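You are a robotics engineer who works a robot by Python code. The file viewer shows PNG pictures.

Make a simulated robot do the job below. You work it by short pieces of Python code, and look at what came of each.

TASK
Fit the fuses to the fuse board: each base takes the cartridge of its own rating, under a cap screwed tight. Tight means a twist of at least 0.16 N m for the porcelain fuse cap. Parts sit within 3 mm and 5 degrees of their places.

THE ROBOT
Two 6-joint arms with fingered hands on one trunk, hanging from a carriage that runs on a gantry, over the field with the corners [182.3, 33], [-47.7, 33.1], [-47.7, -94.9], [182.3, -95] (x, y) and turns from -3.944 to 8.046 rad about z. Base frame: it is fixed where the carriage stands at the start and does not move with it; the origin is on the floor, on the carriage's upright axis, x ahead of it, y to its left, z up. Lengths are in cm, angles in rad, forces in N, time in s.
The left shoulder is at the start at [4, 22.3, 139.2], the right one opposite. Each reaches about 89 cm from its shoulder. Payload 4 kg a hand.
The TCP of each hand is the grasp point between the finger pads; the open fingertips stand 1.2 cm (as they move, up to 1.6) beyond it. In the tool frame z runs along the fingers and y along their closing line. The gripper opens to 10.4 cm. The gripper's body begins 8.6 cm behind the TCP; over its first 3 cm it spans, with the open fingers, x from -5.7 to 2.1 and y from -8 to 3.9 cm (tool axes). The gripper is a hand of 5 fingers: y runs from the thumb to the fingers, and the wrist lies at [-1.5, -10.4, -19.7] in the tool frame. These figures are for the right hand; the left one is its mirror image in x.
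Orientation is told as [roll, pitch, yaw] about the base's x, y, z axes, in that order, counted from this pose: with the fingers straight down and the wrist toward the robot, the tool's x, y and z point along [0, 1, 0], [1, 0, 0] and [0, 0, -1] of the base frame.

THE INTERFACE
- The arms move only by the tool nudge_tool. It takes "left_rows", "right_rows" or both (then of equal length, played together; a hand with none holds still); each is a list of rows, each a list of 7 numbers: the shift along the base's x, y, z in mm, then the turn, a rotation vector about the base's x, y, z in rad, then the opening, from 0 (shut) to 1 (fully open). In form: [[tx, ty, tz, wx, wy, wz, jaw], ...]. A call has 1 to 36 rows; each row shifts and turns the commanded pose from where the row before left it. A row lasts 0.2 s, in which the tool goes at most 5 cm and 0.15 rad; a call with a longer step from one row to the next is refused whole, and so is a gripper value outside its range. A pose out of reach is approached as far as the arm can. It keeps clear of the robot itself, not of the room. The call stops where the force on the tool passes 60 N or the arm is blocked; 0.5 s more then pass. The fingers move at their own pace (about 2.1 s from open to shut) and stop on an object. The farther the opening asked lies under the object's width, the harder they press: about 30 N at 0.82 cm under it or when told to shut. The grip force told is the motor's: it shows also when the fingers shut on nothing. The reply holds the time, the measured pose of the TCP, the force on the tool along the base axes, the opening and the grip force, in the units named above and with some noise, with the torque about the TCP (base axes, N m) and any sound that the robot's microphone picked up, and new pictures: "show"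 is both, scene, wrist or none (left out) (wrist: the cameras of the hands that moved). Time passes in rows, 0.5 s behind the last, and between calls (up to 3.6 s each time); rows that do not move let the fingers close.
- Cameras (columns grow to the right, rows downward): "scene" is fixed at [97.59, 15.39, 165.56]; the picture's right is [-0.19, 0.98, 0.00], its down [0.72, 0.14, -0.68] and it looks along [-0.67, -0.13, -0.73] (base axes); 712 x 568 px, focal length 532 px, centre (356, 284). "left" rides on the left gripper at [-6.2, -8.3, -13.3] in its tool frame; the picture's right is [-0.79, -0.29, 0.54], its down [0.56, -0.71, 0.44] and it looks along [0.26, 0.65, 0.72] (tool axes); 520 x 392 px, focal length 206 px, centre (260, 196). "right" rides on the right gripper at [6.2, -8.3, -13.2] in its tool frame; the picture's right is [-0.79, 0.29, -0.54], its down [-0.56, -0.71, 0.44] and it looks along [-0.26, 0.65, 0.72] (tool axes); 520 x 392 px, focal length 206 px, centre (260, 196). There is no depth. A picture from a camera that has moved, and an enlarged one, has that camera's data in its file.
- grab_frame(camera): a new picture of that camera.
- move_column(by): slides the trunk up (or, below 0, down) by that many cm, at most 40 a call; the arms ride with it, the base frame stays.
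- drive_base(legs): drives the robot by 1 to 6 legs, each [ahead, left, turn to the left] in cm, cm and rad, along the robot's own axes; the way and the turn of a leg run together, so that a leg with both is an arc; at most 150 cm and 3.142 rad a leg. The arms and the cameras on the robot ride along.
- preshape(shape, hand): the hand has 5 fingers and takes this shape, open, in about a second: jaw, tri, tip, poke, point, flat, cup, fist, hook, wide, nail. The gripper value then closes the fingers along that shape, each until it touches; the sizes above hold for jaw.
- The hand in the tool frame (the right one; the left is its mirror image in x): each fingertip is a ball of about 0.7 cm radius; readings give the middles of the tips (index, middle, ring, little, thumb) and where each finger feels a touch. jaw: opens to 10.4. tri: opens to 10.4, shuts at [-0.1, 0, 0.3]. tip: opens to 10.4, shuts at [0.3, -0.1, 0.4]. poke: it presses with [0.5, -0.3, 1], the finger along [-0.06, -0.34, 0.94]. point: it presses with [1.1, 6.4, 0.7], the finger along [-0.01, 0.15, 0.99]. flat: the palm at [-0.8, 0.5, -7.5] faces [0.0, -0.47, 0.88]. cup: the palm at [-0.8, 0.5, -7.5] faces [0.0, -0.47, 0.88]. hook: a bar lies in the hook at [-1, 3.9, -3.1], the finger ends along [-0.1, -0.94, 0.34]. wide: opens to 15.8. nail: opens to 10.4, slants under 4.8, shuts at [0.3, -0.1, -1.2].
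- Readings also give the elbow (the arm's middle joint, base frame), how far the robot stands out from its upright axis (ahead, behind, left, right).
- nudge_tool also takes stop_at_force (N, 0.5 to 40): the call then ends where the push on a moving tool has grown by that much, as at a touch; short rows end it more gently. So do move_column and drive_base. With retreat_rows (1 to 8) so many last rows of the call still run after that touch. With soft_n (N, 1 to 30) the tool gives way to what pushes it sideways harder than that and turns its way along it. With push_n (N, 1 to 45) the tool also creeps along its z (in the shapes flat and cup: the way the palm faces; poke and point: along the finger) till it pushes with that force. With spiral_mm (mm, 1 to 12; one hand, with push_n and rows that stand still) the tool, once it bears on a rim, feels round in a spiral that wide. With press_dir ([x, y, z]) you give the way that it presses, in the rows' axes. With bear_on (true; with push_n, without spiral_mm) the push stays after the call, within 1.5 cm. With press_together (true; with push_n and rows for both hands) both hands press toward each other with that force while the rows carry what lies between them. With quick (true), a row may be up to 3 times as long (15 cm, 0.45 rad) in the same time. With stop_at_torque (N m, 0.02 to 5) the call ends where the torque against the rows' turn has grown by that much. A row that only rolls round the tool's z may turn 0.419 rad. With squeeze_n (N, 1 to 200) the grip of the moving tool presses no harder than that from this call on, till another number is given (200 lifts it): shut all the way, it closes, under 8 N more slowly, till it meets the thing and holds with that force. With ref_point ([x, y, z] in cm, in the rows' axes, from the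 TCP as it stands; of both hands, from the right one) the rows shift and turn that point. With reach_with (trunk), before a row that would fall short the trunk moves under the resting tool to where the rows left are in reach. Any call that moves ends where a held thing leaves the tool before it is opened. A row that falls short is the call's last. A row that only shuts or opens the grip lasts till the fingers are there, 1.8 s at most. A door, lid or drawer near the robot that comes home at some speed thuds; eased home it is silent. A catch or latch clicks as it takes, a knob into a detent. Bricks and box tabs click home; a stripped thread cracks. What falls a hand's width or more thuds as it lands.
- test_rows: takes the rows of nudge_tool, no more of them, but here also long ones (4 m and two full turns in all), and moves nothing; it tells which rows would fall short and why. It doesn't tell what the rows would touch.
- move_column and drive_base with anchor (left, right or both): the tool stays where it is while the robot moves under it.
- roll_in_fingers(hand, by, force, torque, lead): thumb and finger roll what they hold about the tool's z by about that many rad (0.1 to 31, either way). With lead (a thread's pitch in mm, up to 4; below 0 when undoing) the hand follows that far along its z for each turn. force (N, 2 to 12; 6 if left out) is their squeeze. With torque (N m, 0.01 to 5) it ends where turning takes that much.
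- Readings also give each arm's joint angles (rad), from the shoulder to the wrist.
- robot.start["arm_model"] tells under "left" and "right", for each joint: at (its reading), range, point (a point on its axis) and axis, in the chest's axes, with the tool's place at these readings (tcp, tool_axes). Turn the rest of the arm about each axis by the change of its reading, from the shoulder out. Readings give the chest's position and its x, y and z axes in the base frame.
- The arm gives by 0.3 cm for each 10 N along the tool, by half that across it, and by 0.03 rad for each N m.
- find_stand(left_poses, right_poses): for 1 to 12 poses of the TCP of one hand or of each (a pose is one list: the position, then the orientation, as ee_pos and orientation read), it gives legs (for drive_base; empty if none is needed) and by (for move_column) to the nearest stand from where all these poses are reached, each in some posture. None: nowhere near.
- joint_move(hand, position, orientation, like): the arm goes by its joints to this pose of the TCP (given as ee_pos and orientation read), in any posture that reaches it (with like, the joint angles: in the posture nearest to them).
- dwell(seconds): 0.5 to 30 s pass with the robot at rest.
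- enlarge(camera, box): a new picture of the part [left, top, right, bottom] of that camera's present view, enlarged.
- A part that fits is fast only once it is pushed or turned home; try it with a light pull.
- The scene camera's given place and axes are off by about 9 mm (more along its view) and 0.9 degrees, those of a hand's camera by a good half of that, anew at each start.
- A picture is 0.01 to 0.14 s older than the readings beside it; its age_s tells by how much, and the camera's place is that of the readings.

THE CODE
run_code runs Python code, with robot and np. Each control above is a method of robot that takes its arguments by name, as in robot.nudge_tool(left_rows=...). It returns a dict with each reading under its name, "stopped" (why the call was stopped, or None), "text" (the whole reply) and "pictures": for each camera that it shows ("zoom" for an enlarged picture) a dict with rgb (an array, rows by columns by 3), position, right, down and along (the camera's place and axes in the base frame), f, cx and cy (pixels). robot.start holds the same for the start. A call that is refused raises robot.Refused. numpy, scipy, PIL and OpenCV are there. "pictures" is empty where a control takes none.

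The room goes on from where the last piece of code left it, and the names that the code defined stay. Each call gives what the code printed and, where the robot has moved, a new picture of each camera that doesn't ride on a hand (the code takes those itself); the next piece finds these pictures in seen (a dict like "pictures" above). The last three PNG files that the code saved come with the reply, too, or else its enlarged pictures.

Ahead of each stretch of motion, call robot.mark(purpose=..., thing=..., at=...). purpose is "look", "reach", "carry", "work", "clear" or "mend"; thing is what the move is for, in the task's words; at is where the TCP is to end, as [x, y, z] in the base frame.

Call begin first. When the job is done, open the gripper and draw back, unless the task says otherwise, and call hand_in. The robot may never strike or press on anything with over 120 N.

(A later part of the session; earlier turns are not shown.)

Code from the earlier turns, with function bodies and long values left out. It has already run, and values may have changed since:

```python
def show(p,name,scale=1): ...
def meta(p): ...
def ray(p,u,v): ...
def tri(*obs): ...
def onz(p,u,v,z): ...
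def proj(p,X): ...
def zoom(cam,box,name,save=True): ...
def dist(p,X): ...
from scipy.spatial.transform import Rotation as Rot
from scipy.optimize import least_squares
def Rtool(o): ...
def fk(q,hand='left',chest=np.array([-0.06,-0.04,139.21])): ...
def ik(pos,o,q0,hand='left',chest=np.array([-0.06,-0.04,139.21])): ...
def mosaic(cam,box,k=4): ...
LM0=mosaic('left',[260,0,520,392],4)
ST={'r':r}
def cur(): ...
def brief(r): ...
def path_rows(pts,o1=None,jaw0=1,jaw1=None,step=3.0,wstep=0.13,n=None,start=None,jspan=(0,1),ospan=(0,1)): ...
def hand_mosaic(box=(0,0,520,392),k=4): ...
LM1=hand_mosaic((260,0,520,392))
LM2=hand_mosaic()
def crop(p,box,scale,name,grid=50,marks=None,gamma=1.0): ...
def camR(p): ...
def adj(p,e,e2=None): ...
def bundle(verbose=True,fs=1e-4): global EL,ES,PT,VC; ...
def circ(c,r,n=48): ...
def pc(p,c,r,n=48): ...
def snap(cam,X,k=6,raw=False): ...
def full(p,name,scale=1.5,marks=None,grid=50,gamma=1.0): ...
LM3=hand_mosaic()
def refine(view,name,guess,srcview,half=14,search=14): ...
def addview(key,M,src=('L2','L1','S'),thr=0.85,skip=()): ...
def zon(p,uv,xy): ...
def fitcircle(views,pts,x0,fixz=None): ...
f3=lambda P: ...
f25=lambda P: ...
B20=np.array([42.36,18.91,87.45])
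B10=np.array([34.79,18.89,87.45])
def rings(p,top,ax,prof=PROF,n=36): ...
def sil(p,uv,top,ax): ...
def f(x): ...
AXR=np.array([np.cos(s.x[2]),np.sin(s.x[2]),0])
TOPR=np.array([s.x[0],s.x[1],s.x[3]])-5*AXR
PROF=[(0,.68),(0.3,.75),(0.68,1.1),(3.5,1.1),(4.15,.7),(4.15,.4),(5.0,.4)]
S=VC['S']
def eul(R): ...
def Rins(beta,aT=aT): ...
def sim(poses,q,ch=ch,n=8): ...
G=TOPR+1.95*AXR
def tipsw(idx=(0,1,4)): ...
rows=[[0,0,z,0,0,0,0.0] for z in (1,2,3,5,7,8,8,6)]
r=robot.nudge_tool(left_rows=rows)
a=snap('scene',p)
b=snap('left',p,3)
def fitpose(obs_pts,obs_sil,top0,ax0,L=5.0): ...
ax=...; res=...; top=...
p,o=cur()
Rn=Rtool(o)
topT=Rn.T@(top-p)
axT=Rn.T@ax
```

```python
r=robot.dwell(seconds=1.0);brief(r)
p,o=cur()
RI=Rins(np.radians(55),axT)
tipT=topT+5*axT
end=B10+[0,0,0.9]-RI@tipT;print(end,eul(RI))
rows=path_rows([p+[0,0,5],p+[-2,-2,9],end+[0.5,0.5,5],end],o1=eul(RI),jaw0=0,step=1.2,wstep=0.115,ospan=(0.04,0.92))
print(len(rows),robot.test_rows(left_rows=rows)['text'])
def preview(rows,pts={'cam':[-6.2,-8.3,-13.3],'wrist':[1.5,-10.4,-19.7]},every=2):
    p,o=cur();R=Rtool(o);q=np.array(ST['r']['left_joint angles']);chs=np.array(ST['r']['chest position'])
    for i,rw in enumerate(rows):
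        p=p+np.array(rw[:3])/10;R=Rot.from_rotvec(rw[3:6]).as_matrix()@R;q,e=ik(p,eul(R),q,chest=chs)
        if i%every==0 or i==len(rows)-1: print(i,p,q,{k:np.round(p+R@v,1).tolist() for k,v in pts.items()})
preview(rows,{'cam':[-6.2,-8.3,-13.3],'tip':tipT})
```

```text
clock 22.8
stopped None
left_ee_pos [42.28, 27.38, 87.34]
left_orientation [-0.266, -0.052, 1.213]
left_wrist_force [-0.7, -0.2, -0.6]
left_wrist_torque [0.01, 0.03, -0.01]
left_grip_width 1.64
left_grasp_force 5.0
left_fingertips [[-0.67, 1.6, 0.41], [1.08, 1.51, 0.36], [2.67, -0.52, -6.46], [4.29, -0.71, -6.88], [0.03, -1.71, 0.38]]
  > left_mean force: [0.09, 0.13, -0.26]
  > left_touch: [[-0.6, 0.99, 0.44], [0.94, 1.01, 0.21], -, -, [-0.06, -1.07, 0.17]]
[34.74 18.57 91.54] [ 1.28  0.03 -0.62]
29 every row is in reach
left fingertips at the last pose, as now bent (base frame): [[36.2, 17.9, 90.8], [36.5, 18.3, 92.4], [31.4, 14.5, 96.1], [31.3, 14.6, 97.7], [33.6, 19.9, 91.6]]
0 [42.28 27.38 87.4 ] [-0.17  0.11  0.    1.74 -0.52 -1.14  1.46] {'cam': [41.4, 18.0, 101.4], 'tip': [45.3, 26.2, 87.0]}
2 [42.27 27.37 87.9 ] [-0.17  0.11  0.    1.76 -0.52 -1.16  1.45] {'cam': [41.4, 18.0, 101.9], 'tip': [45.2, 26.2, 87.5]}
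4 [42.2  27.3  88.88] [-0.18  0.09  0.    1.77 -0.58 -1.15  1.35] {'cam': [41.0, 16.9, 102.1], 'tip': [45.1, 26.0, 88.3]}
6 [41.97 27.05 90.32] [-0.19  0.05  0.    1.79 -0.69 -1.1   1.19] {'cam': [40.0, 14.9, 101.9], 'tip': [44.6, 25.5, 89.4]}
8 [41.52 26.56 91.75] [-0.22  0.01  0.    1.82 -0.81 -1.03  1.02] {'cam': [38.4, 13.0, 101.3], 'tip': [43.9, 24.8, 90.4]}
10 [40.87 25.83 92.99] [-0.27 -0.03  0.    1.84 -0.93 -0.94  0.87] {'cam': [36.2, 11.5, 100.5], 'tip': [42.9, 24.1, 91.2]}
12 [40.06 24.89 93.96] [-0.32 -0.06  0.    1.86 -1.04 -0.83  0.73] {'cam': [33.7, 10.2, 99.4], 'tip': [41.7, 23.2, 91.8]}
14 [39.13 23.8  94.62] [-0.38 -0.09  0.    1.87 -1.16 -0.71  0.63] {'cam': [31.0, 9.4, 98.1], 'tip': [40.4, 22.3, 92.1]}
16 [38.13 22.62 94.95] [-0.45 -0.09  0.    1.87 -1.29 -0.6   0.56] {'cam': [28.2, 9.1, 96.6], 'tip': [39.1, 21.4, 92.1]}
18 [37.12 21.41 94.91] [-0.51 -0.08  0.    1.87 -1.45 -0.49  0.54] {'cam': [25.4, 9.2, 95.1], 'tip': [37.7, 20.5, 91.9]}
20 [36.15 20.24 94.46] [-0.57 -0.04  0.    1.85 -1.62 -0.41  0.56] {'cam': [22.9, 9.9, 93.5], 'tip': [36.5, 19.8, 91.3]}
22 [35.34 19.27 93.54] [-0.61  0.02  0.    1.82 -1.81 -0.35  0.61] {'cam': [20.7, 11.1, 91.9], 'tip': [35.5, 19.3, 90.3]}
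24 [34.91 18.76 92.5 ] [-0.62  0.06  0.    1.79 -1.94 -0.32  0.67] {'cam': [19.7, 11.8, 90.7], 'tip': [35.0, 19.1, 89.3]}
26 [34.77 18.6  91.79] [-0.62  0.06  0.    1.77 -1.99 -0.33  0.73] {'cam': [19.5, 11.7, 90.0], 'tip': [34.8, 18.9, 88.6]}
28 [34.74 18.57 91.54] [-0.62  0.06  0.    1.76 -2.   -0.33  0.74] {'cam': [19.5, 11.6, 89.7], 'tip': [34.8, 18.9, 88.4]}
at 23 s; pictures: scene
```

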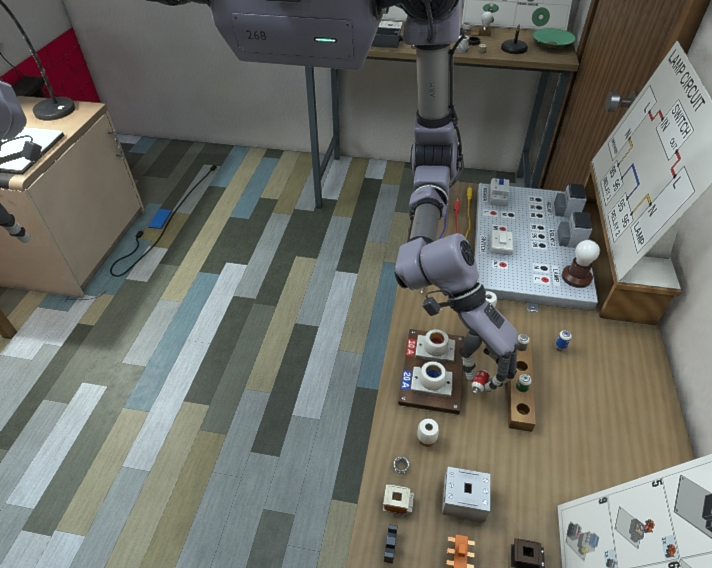

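```python
robot.mark(purpose='carry',thing='10 A cartridge',at=(end-[0,0,2.4]).tolist())
r=robot.nudge_tool(left_rows=rows);brief(r)
p,o=cur();Rn=Rtool(o);top=p+Rn@topT;ax=Rn@axT;print(top,ax,top+5*ax)
a=snap('scene',B10+[0,0,2.5]);b=snap('left',B10+[0,0,2.5],3)
full(a,'a.png',marks=rings(a,top,ax,PROF)+[pc(a,B10,1.45)]);full(b,'b.png',2,marks=rings(b,top,ax,PROF)+[pc(b,B10,2.05)])
```

```text
clock 28.8
stopped None
left_ee_pos [34.93, 18.73, 91.58]
left_orientation [1.275, 0.037, -0.619]
left_wrist_force [0.2, -0.3, 0.7]
left_wrist_torque [-0.02, 0.02, -0.04]
left_grip_width 1.61
left_grasp_force 5.0
left_fingertips [[-0.67, 1.6, 0.41], [1.08, 1.51, 0.36], [2.67, -0.52, -6.46], [4.29, -0.71, -6.88], [0.03, -1.71, 0.38]]
  > left_touch: [[-0.78, 1.03, 0.35], [0.87, 0.97, 0.38], -, -, [0.01, -1.01, 0.32]]
  > left joints allow a turn about the tool's z of: [0.0, -2.269]
[34.99 19.05 93.39] [-0.01  0.   -1.  ] [34.97 19.05 88.39]
at 29 s; pictures: scene, a.png, b.png
```

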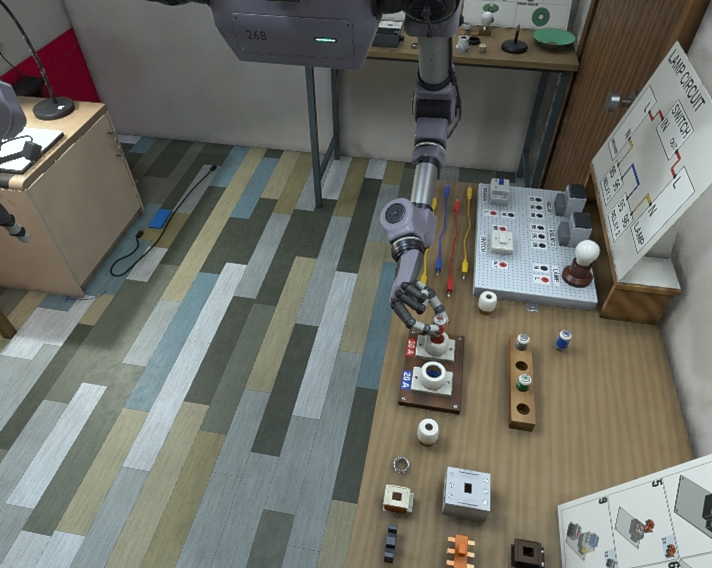

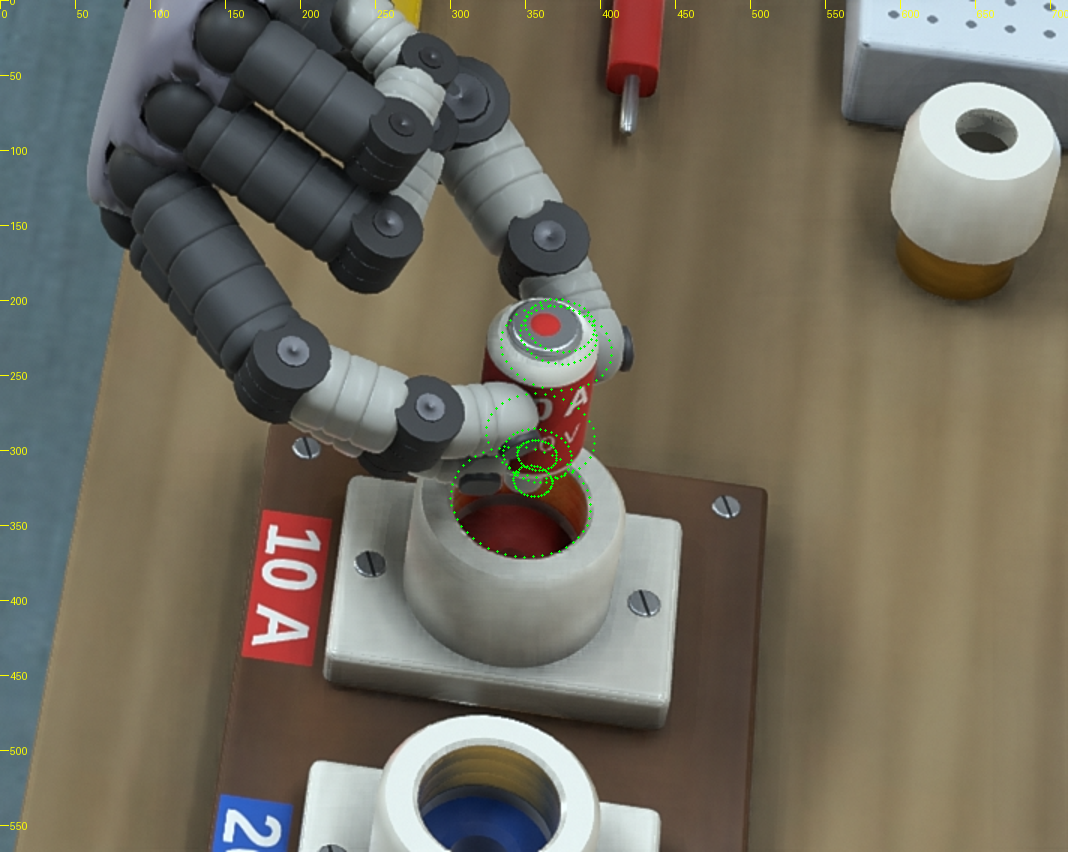

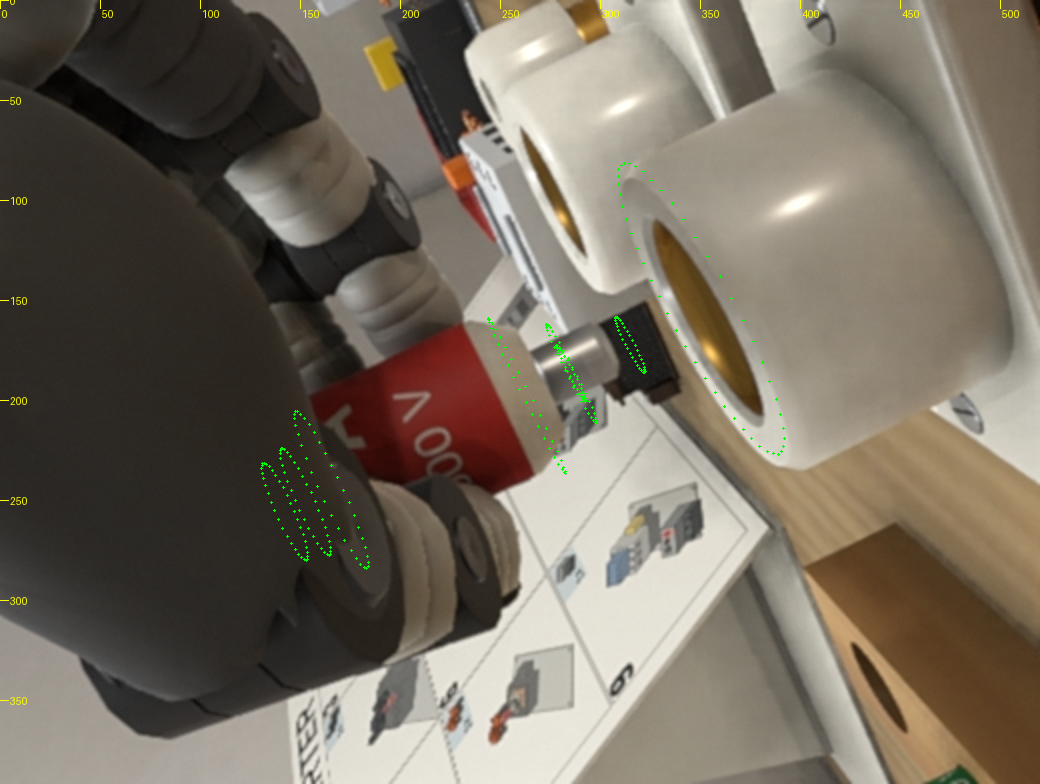

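```python
def camT(raw,pose):
    p,o=pose;R=Rtool(o);return R.T@(np.array(raw['position'])-p), Rot.from_matrix(R.T@camR(raw)).as_rotvec()
for k,M in [('L0',LM0),('L1',LM1),('L2',LM2),('L3',LM3)]: print(k,*[np.round(x,3).tolist() for x in camT(M,M['pose'])])
print('now',*[np.round(x,3).tolist() for x in camT(b['raw'],b['pose'])])
top2,ax2,res=fitpose([(a,0,(363.5,216.5)),(b,5,(302,176.5)),(b,3.5,(249,202))],[(a,1.1,(398,240)),(a,1.1,(390,295)),(a,1.1,(323,245)),(b,1.1,(165,193)),(b,1.1,(228,163)),(b,1.1,(260,241.5))],top,ax)
print(top2,ax2,top2+5*ax2,res)
print('socket',tri((a,347.5,336),(b,353,159)))
full(a,'a.png',marks=rings(a,top2,ax2,PROF)+[pc(a,B10,1.45)]);full(b,'b.png',2,marks=rings(b,top2,ax2,PROF)+[pc(b,B10,1.5)])
```

```text
L0 [-6.276, -8.087, -13.42] [-0.613, -0.827, -2.459]
L1 [-6.227, -8.298, -13.38] [-0.613, -0.829, -2.458]
L2 [-6.422, -8.453, -13.26] [-0.611, -0.829, -2.456]
L3 [-6.227, -8.324, -13.397] [-0.612, -0.828, -2.457]
now [-6.108, -8.12, -13.349] [-0.615, -0.828, -2.457]
[35.25 18.8  93.73] [-0.14  0.02 -0.99] [34.58 18.88 88.77] [ 0.06 -0.04  0.04  0.05 -0.01 -0.05 -0.04  0.01  0.02 -0.13 -0.03 -0.04
 -0.    0.  ]
socket (array([34.74, 18.98, 87.37]), [0.08, 0.08])
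at 29 s; pictures: a.png, b.png
```

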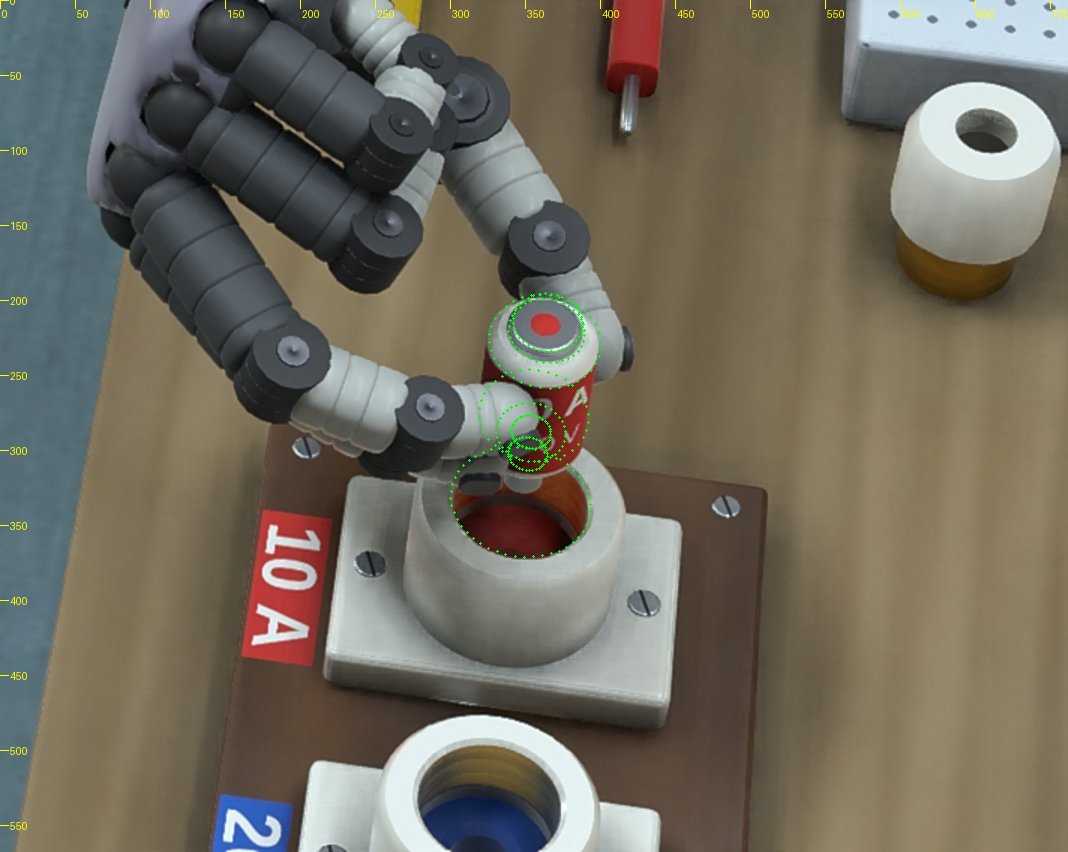

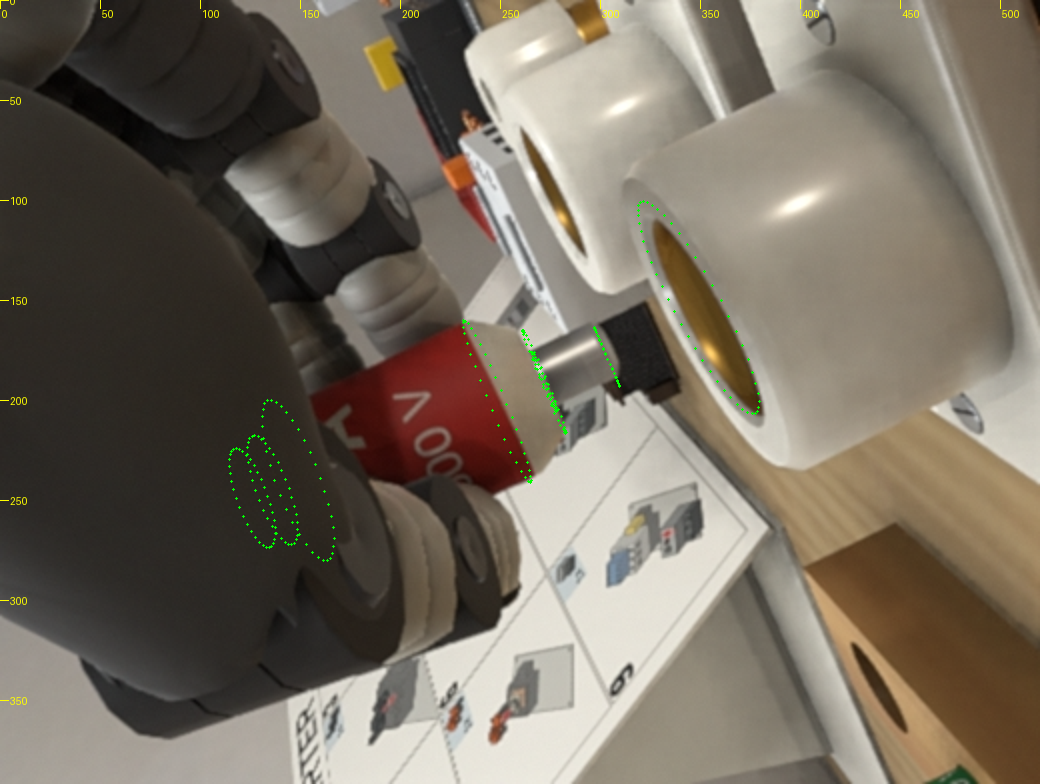

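```python
def tie(p,X,uv):
    """shift the camera across its ray so that X lands on uv"""
    o,d=ray(p,*uv);q=dict(p);X=np.array(X,float);q['position']=o+((X-o)-((X-o)@d)*d);return q
bt=tie(b,B10,(351,160));print(bt['position']-b['position'])
top2,ax2,res=fitpose([(a,0,(363.5,216.5)),(a,5,(349,317.5)),(bt,5,(302,176.5)),(bt,3.5,(249,202))],[(a,1.1,(398,240)),(a,1.1,(390,295)),(a,1.1,(323,245)),(bt,1.1,(165,193)),(bt,1.1,(228,163)),(bt,1.1,(260,241.5))],top,ax)
print(top2,ax2,top2+5*ax2,res)
full(a,'a.png',marks=rings(a,top2,ax2,PROF)+[pc(a,B10,1.45)]);full(bt,'b.png',2,marks=rings(bt,top2,ax2,PROF)+[pc(bt,B10,1.5)])
```

```text
[ 0.08 -0.17 -0.01]
[35.29 18.76 93.72] [-0.03  0.02 -1.  ] [35.13 18.86 88.73] [ 0.02 -0.01  0.03 -0.01 -0.01  0.    0.01 -0.06 -0.02 -0.   -0.01 -0.04
  0.   -0.02 -0.    0.  ]
at 29 s; pictures: a.png, b.png
```

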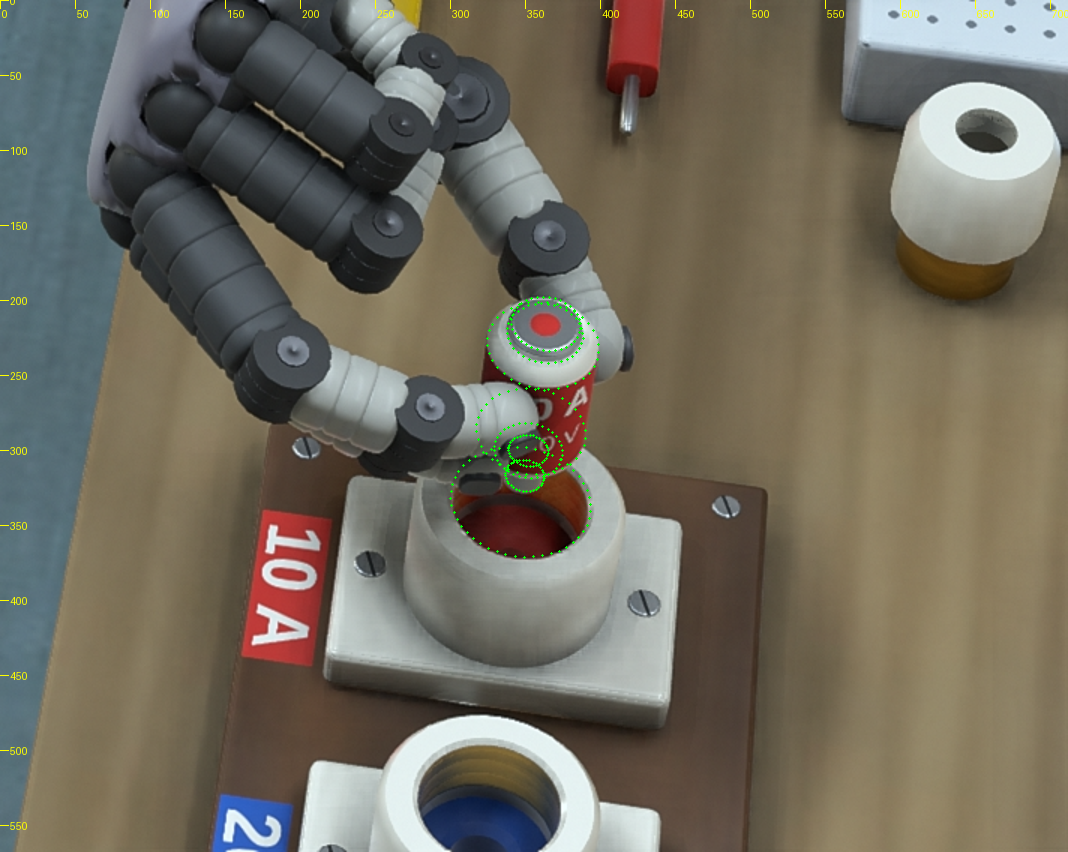

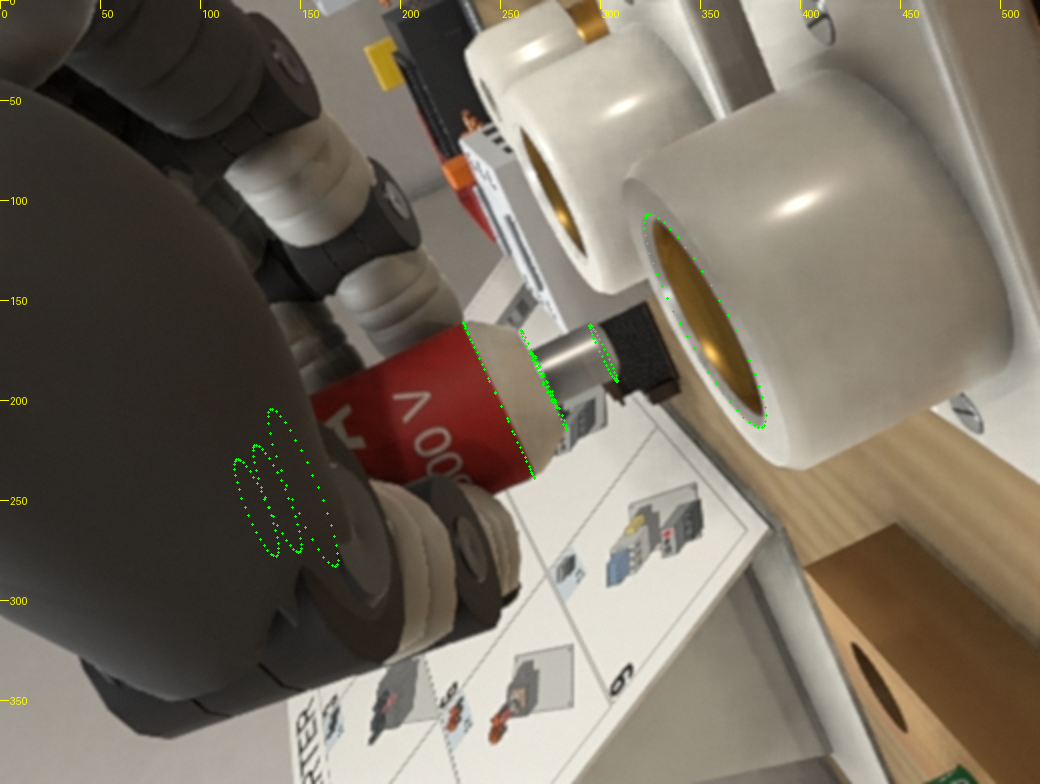

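```python
rows=[[-2.2,0.45,-2,-.01,-.015,0,0],[-2.2,0.45,-4,-.01,-.015,0,0]]+[[0,0,-z,0,0,0,0] for z in (5,5,4,3,2.5,1.5)]
r=robot.nudge_tool(left_rows=rows,stop_at_force=2.5);brief(r)
a=snap('scene',B10+[0,0,2]);b=snap('left',B10+[0,0,1.5],3)
top=np.array([34.79,18.89,91.0])
full(a,'a.png',marks=rings(a,top,[0,0,-1],PROF[:3])+[pc(a,B10,1.45)]);full(b,'b.png',2)
```

```text
clock 30.7
stopped None
left_ee_pos [34.44, 18.71, 88.95]
left_orientation [1.283, 0.002, -0.622]
left_wrist_force [0.0, -1.0, -0.4]
left_wrist_torque [0.03, 0.01, 0.05]
left_grip_width 1.61
left_grasp_force 4.4
left_fingertips [[-0.67, 1.6, 0.41], [1.08, 1.51, 0.36], [2.67, -0.52, -6.46], [4.29, -0.71, -6.88], [0.03, -1.71, 0.38]]
  > left_touch: [[-0.72, 1.14, 0.35], [0.88, 1.0, 0.25], -, -, [0.03, -1.07, 0.21]]
  > left joints allow a turn about the tool's z of: [0.0, -2.094]
at 31 s; pictures: scene, a.png, b.png
```

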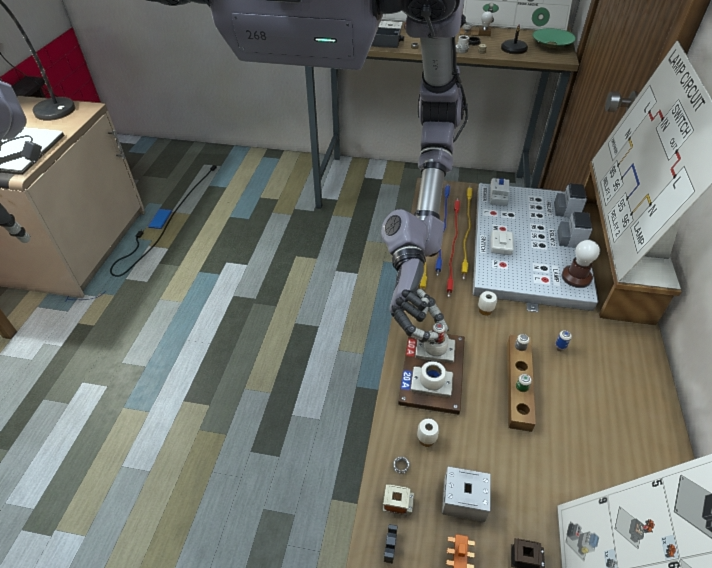

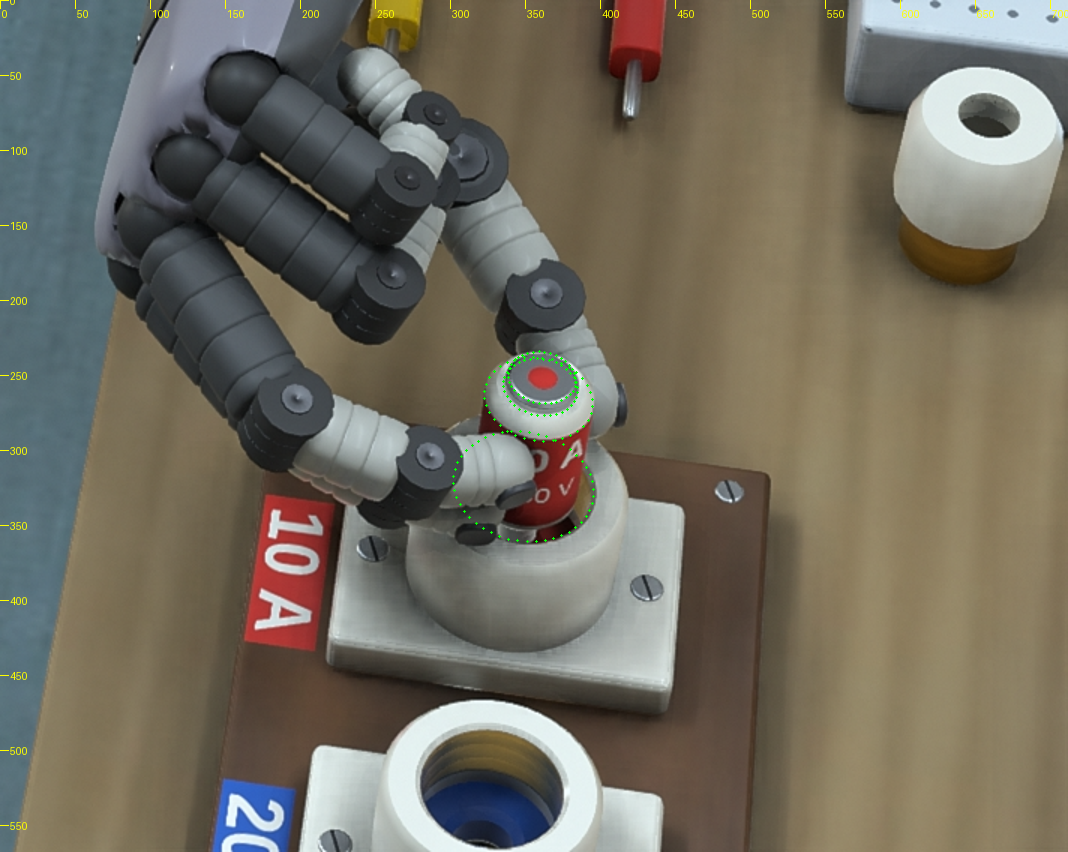

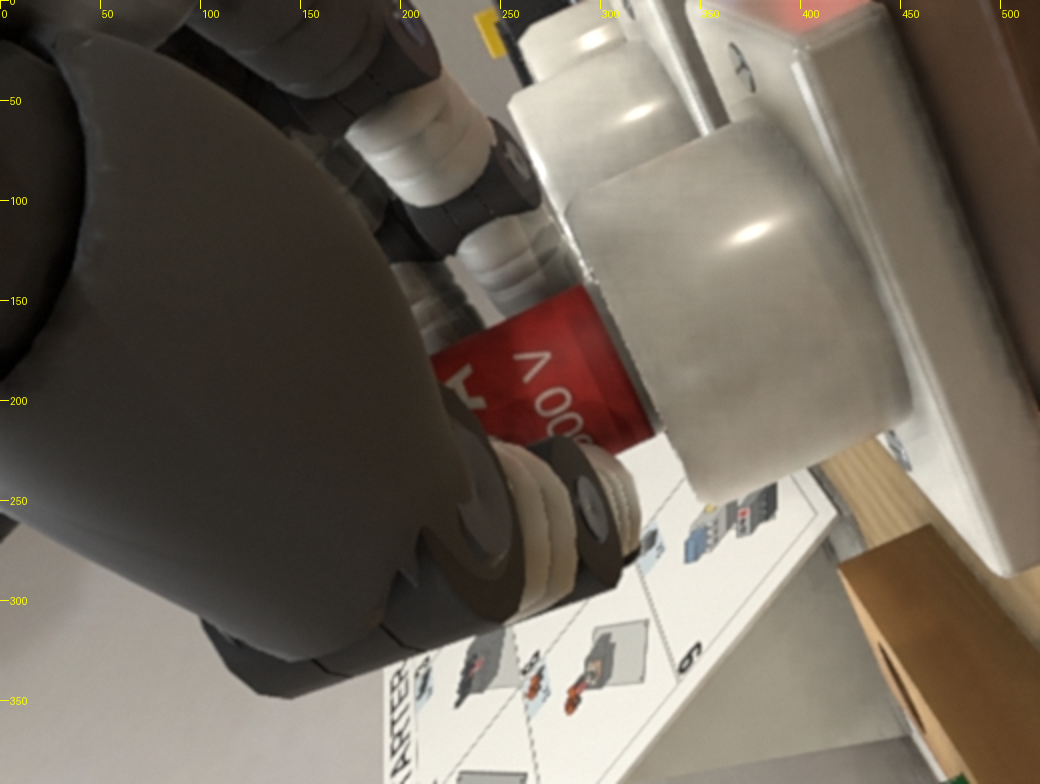

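```python
robot.mark(purpose='clear',thing='10 A cartridge',at=[32,16,95])
r=robot.nudge_tool(left_rows=[[0,0,0,0,0,0,0.40]]);brief(r)
a=snap('scene',B10+[0,0,2]);b=snap('left',B10+[0,0,1.5],3)
top=np.array([34.79,18.89,89.7])
full(a,'a.png',marks=rings(a,top,[0,0,-1],PROF[:3])+[pc(a,B10,1.45)]);full(b,'b.png',2,marks=rings(b,top,[0,0,-1],PROF[:3]))
```

```text
clock 32.3
stopped None
left_ee_pos [34.44, 18.7, 88.96]
left_orientation [1.283, 0.002, -0.622]
left_wrist_force [0.5, 0.5, -0.4]
left_wrist_torque [0.02, -0.01, -0.02]
left_grip_width 4.02
left_grasp_force 0.1
left_fingertips [[-0.78, 2.82, 0.45], [1.03, 2.82, 0.38], [2.62, -0.77, -5.6], [4.23, -0.9, -6.22], [-0.01, -2.91, 0.27]]
  > left_mean force: [0.22, -0.11, -0.08]
  > left joints allow a turn about the tool's z of: [0.0, -2.094]
at 32 s; pictures: scene, a.png, b.png
```

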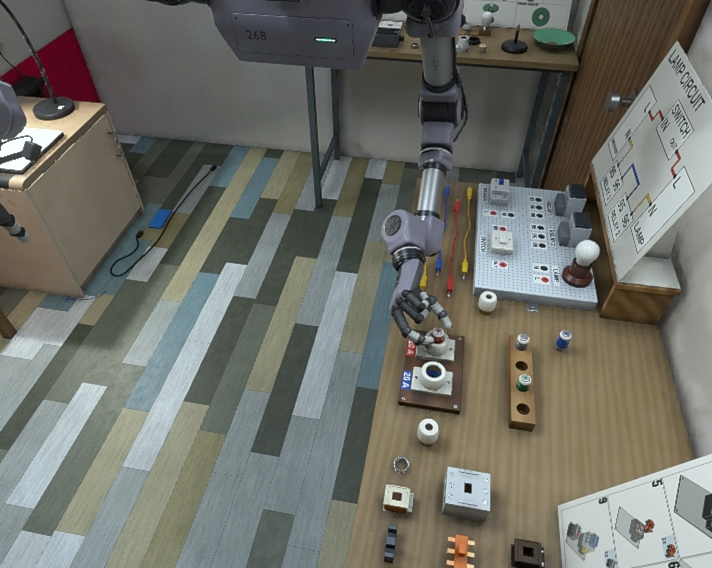

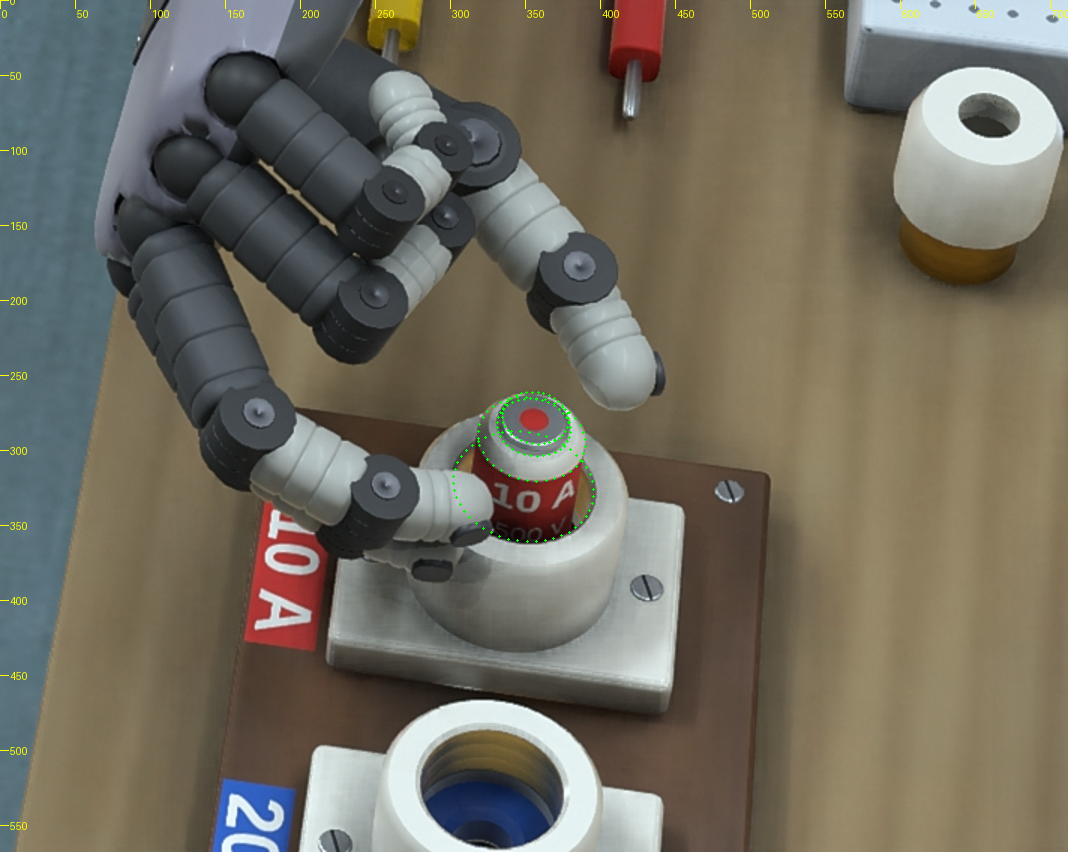

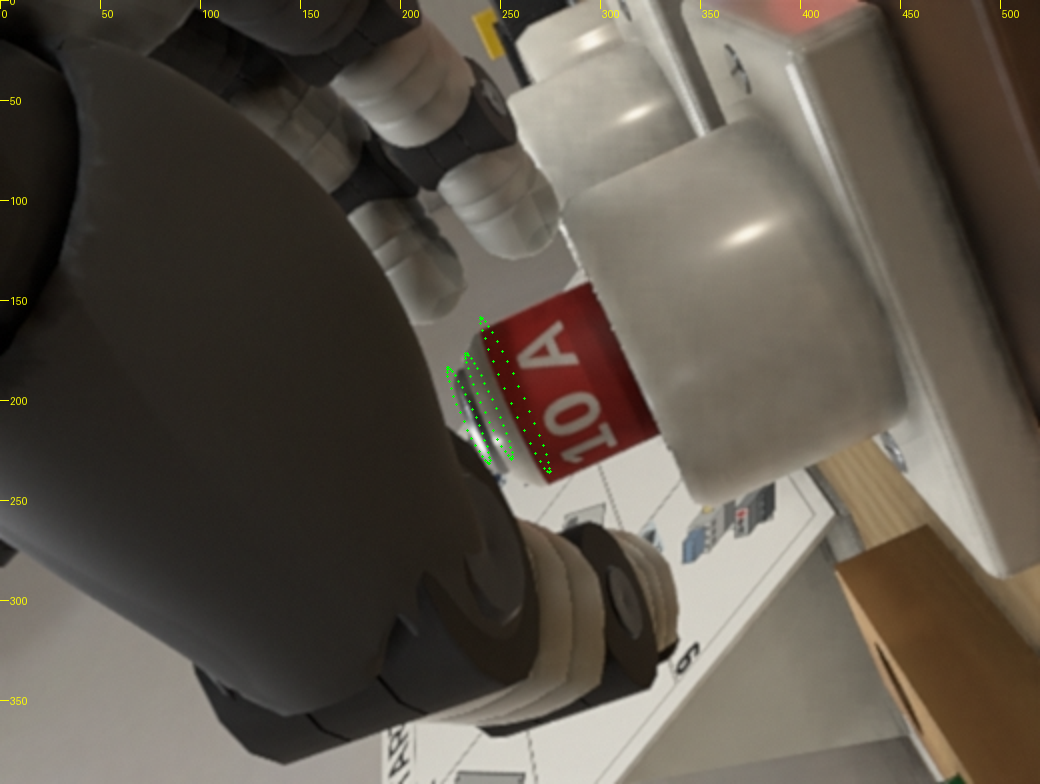

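```python
BL=onz(S,841.5,765.5,87.0);print('blue',BL)
p,o=cur()
yawB=1.2
cT=np.array([0.1,-0.15,0.35])   # centre of the three-finger grip in the tool frame
TB=np.r_[BL[:2],87.0-1.25]-Rtool([0,0,yawB])@cT;print(TB)
rows=path_rows([p+[0,0,9],[32,32,101],TB+[0,-1,11],TB+[0,0,4.5]],o1=[0,0,yawB],jaw0=0.40,jaw1=0.40,step=2.6,wstep=0.14,ospan=(0.05,0.88))
print(len(rows),robot.test_rows(left_rows=rows)['text'])
preview(rows,{'cam':[-6.2,-8.3,-13.3],'wrist':[1.5,-10.4,-19.7]},3)
def test_seq(poses):
    p,o=cur();R=Rtool(o);rows=[]
    for P,yaw in poses:
        Rn=Rtool([0,0,yaw]);rows.append([float(x) for x in [*(np.array(P)-p)*10,*Rot.from_matrix(Rn@R.T).as_rotvec(),0.4]]);p=np.array(P,float);R=Rn
    return robot.test_rows(left_rows=rows)['text'].split('\n')[0][:230]
for n,B in [('b20',B20),('b10',B10)]:
    for yaw in [1.5,1.2,0.9,0.6,0.3,0,-0.5,-1,-1.5,-2]:
        print(n,yaw,test_seq([([36,28,96],0.3),([*B[:2],95],yaw),([*B[:2],89],yaw)]))
```

```text
blue [28.83 42.89 87.  ]
[28.98 42.99 86.1 ]
24 every row is in reach
left fingertips at the last pose, as now bent (base frame): [[30.7, 45.4, 90.2], [29.0, 46.0, 90.2], [26.3, 43.4, 96.1], [24.7, 43.7, 96.8], [27.9, 40.4, 90.3]]
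0 [34.44 18.7  89.12] [-0.6   0.1   0.    1.68 -2.18 -0.38  0.98] {'cam': [19.2, 11.7, 87.0], 'wrist': [15.2, 9.7, 96.2]}
3 [34.35 19.15 91.54] [-0.62  0.07  0.    1.76 -2.01 -0.38  0.84] {'cam': [19.6, 11.2, 89.5], 'wrist': [15.6, 9.5, 98.8]}
6 [33.75 22.17 95.34] [-0.61 -0.05  0.    1.91 -1.54 -0.51  0.58] {'cam': [22.0, 10.1, 94.9], 'wrist': [17.5, 9.6, 104.1]}
9 [32.76 26.84 97.38] [-0.55 -0.03  0.    2.05 -1.14 -0.78  0.49] {'cam': [24.9, 12.1, 99.8], 'wrist': [19.8, 12.6, 108.6]}
12 [31.62 31.9  97.84] [-0.48  0.18  0.    2.13 -0.8  -1.15  0.69] {'cam': [27.9, 16.6, 103.9], 'wrist': [21.9, 17.7, 112.0]}
15 [30.42 36.87 96.88] [-0.51  0.52  0.    2.15 -0.4  -1.43  1.15] {'cam': [30.5, 23.2, 106.7], 'wrist': [23.4, 24.4, 114.0]}
18 [29.36 41.17 94.2 ] [-0.66  0.95  0.    2.1   0.07 -1.37  1.8 ] {'cam': [32.1, 31.0, 107.4], 'wrist': [24.1, 31.9, 113.8]}
21 [28.99 42.86 91.24] [-0.63  0.88  0.    1.99  0.04 -1.28  1.75] {'cam': [31.8, 32.9, 104.5], 'wrist': [23.8, 33.7, 110.9]}
23 [28.98 42.99 90.6 ] [-0.62  0.85  0.    1.96  0.03 -1.27  1.73] {'cam': [31.7, 33.0, 103.9], 'wrist': [23.8, 33.8, 110.3]}
b20 1.5 left hand would fall short: row 2 (row 2: the arm would meet the robot's body; short by 0.4 cm and 0.035 rad; another posture of the arm reaches the last pose; with reach_with the robot looks for a place from which the rows are in
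b20 1.2 every row is in reach
b20 0.9 every row is in reach
b20 0.6 every row is in reach
b20 0.3 every row is in reach
b20 0 every row is in reach
b20 -0.5 every row is in reach
b20 -1 every row is in reach
b20 -1.5 every row is in reach
b20 -2 left hand would fall short: row 2, 3 (row 2: joint 5 at its end (1 is at the shoulder); short by 0.7 cm and 0.105 rad; another posture of the arm reaches the last pose; with reach_with the robot looks for a place from which the ro
b10 1.5 left hand would fall short: row 2, 3 (row 2: the arm would meet the robot's body; short by 1.5 cm and 0.209 rad; another posture of the arm reaches the last pose; with reach_with the robot looks for a place from which the rows are
b10 1.2 left hand would fall short: row 2, 3 (row 2: the arm would meet the robot's body; short by 1.1 cm and 0.105 rad; another posture of the arm reaches the last pose; with reach_with the robot looks for a place from which the rows are
b10 0.9 every row is in reach
b10 0.6 every row is in reach
b10 0.3 every row is in reach
b10 0 every row is in reach
b10 -0.5 every row is in reach
b10 -1 every row is in reach
b10 -1.5 every row is in reach
b10 -2 every row is in reach
at 32 s; pictures: scene
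```

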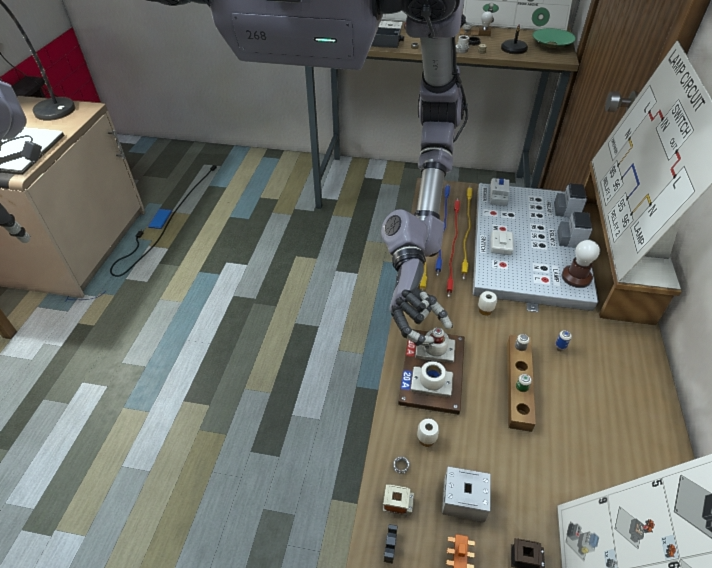

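```python
robot.mark(purpose='reach',thing='20 A cartridge',at=TB.tolist())
rows=path_rows([p+[0,0,9],[32,32,101],TB+[0,-1,10],TB+[0,0,3.3]],o1=[0,0,yawB],jaw0=0.40,jaw1=0.40,step=2.6,wstep=0.14,ospan=(0.05,0.88))
r=robot.nudge_tool(left_rows=rows);brief(r)
a=snap('scene',BL);b=snap('left',BL,4)
full(a,'a.png',marks=rings(a,BL,[0,0,-1],PROF[:4])+[proj(a,X) for X in tipsw()]);full(b,'b.png',2,marks=rings(b,BL,[0,0,-1],PROF[:4])+[proj(b,X) for X in tipsw()])
print(camT(b['raw'],b['pose']))
```

```text
clock 37.6
stopped None
left_ee_pos [28.99, 42.97, 89.4]
left_orientation [-0.003, -0.001, 1.205]
left_wrist_force [0.2, -0.5, 0.6]
left_wrist_torque [0.01, 0.02, -0.03]
left_grip_width 4.02
left_grasp_force 0.1
left_fingertips [[-0.78, 2.82, 0.45], [1.03, 2.82, 0.38], [2.65, -0.7, -5.42], [4.15, -1.0, -6.23], [-0.01, -2.91, 0.27]]
  > left joints allow a turn about the tool's z of: [0.698, -1.047]
(array([ -6.24,  -8.38, -13.3 ]), array([-0.61, -0.83, -2.46]))
at 38 s; pictures: scene, a.png, b.png
```

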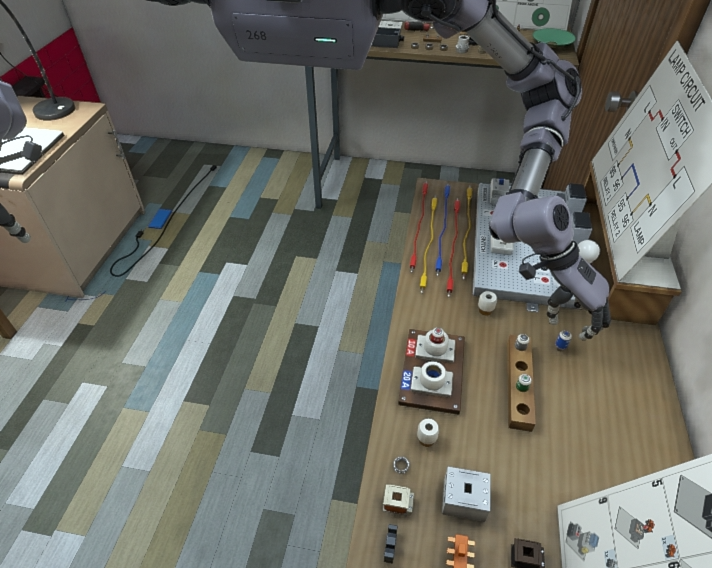

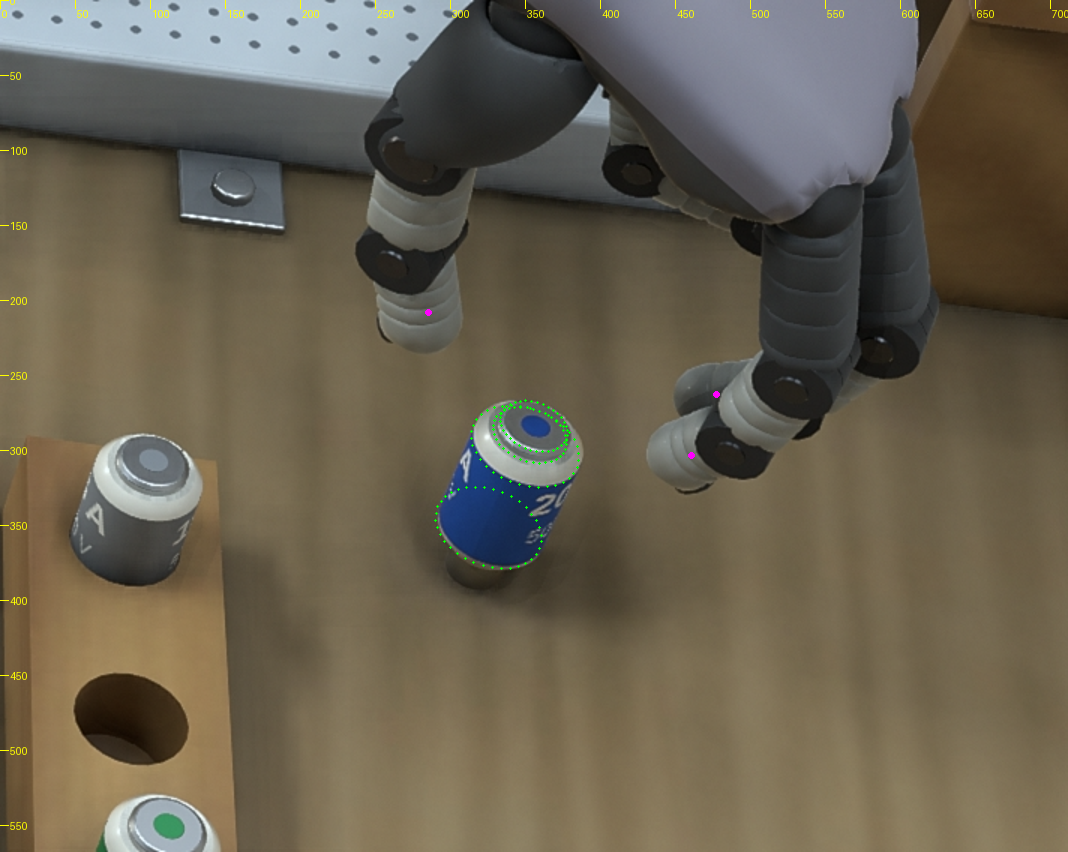

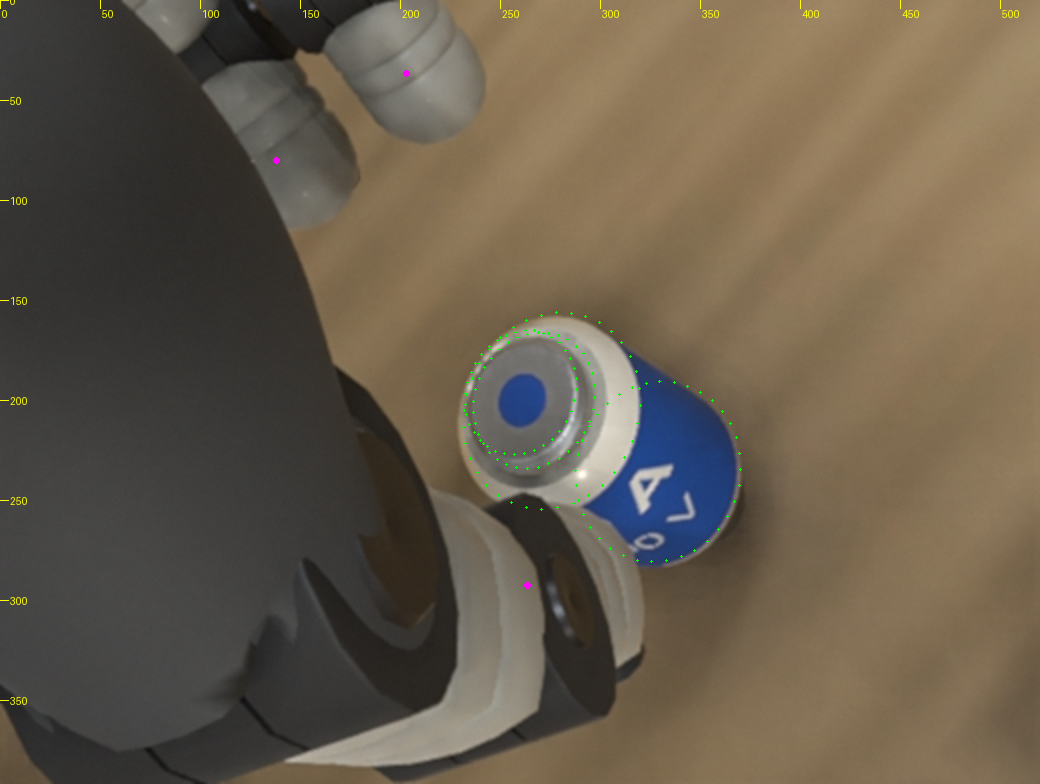

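```python
X,e=tri((a,357,284),(b,261,200));p,o=cur();Rn=Rtool(o);print(X,e,Rn.T@(X-p))
cT=np.array([0.15,0.03,0.35])
tgt=np.r_[(X[:2]+BL[:2])/2,87-1.3]-Rn@cT;print(tgt)
rows=path_rows([np.r_[tgt[:2],p[2]-1.5],tgt],jaw0=0.40,jaw1=0.33,n=5,jspan=(0,0.6))
r=robot.nudge_tool(left_rows=rows);brief(r)
a=snap('scene',BL);b=snap('left',BL,4);p,o=cur();print(Rtool(o).T@(BL-p))
full(a,'a.png',marks=rings(a,BL,[0,0,-1],PROF[:4])+[proj(a,X) for X in tipsw()]);full(b,'b.png',2,marks=rings(b,BL,[0,0,-1],PROF[:4])+[proj(b,X) for X in tipsw()])
```

```text
[28.75 42.92 86.89] [0.04, 0.04] [ 0.22 -0.14  2.51]
[28.92 42.82 86.05]
clock 38.9
stopped None
left_ee_pos [28.74, 42.88, 85.93]
left_orientation [-0.003, -0.001, 1.203]
left_wrist_force [0.9, -0.3, -0.6]
left_wrist_torque [-0.03, -0.01, -0.02]
left_grip_width 3.42
left_grasp_force 0.1
left_fingertips [[-0.8, 2.36, 0.41], [1.04, 2.42, 0.35], [2.65, -0.7, -5.42], [4.15, -1.0, -6.23], [-0.02, -2.49, 0.38]]
  > left joints allow a turn about the tool's z of: [1.222, -1.396]
[-0.08  0.04 -1.07]
at 39 s; pictures: scene, a.png, b.png
```

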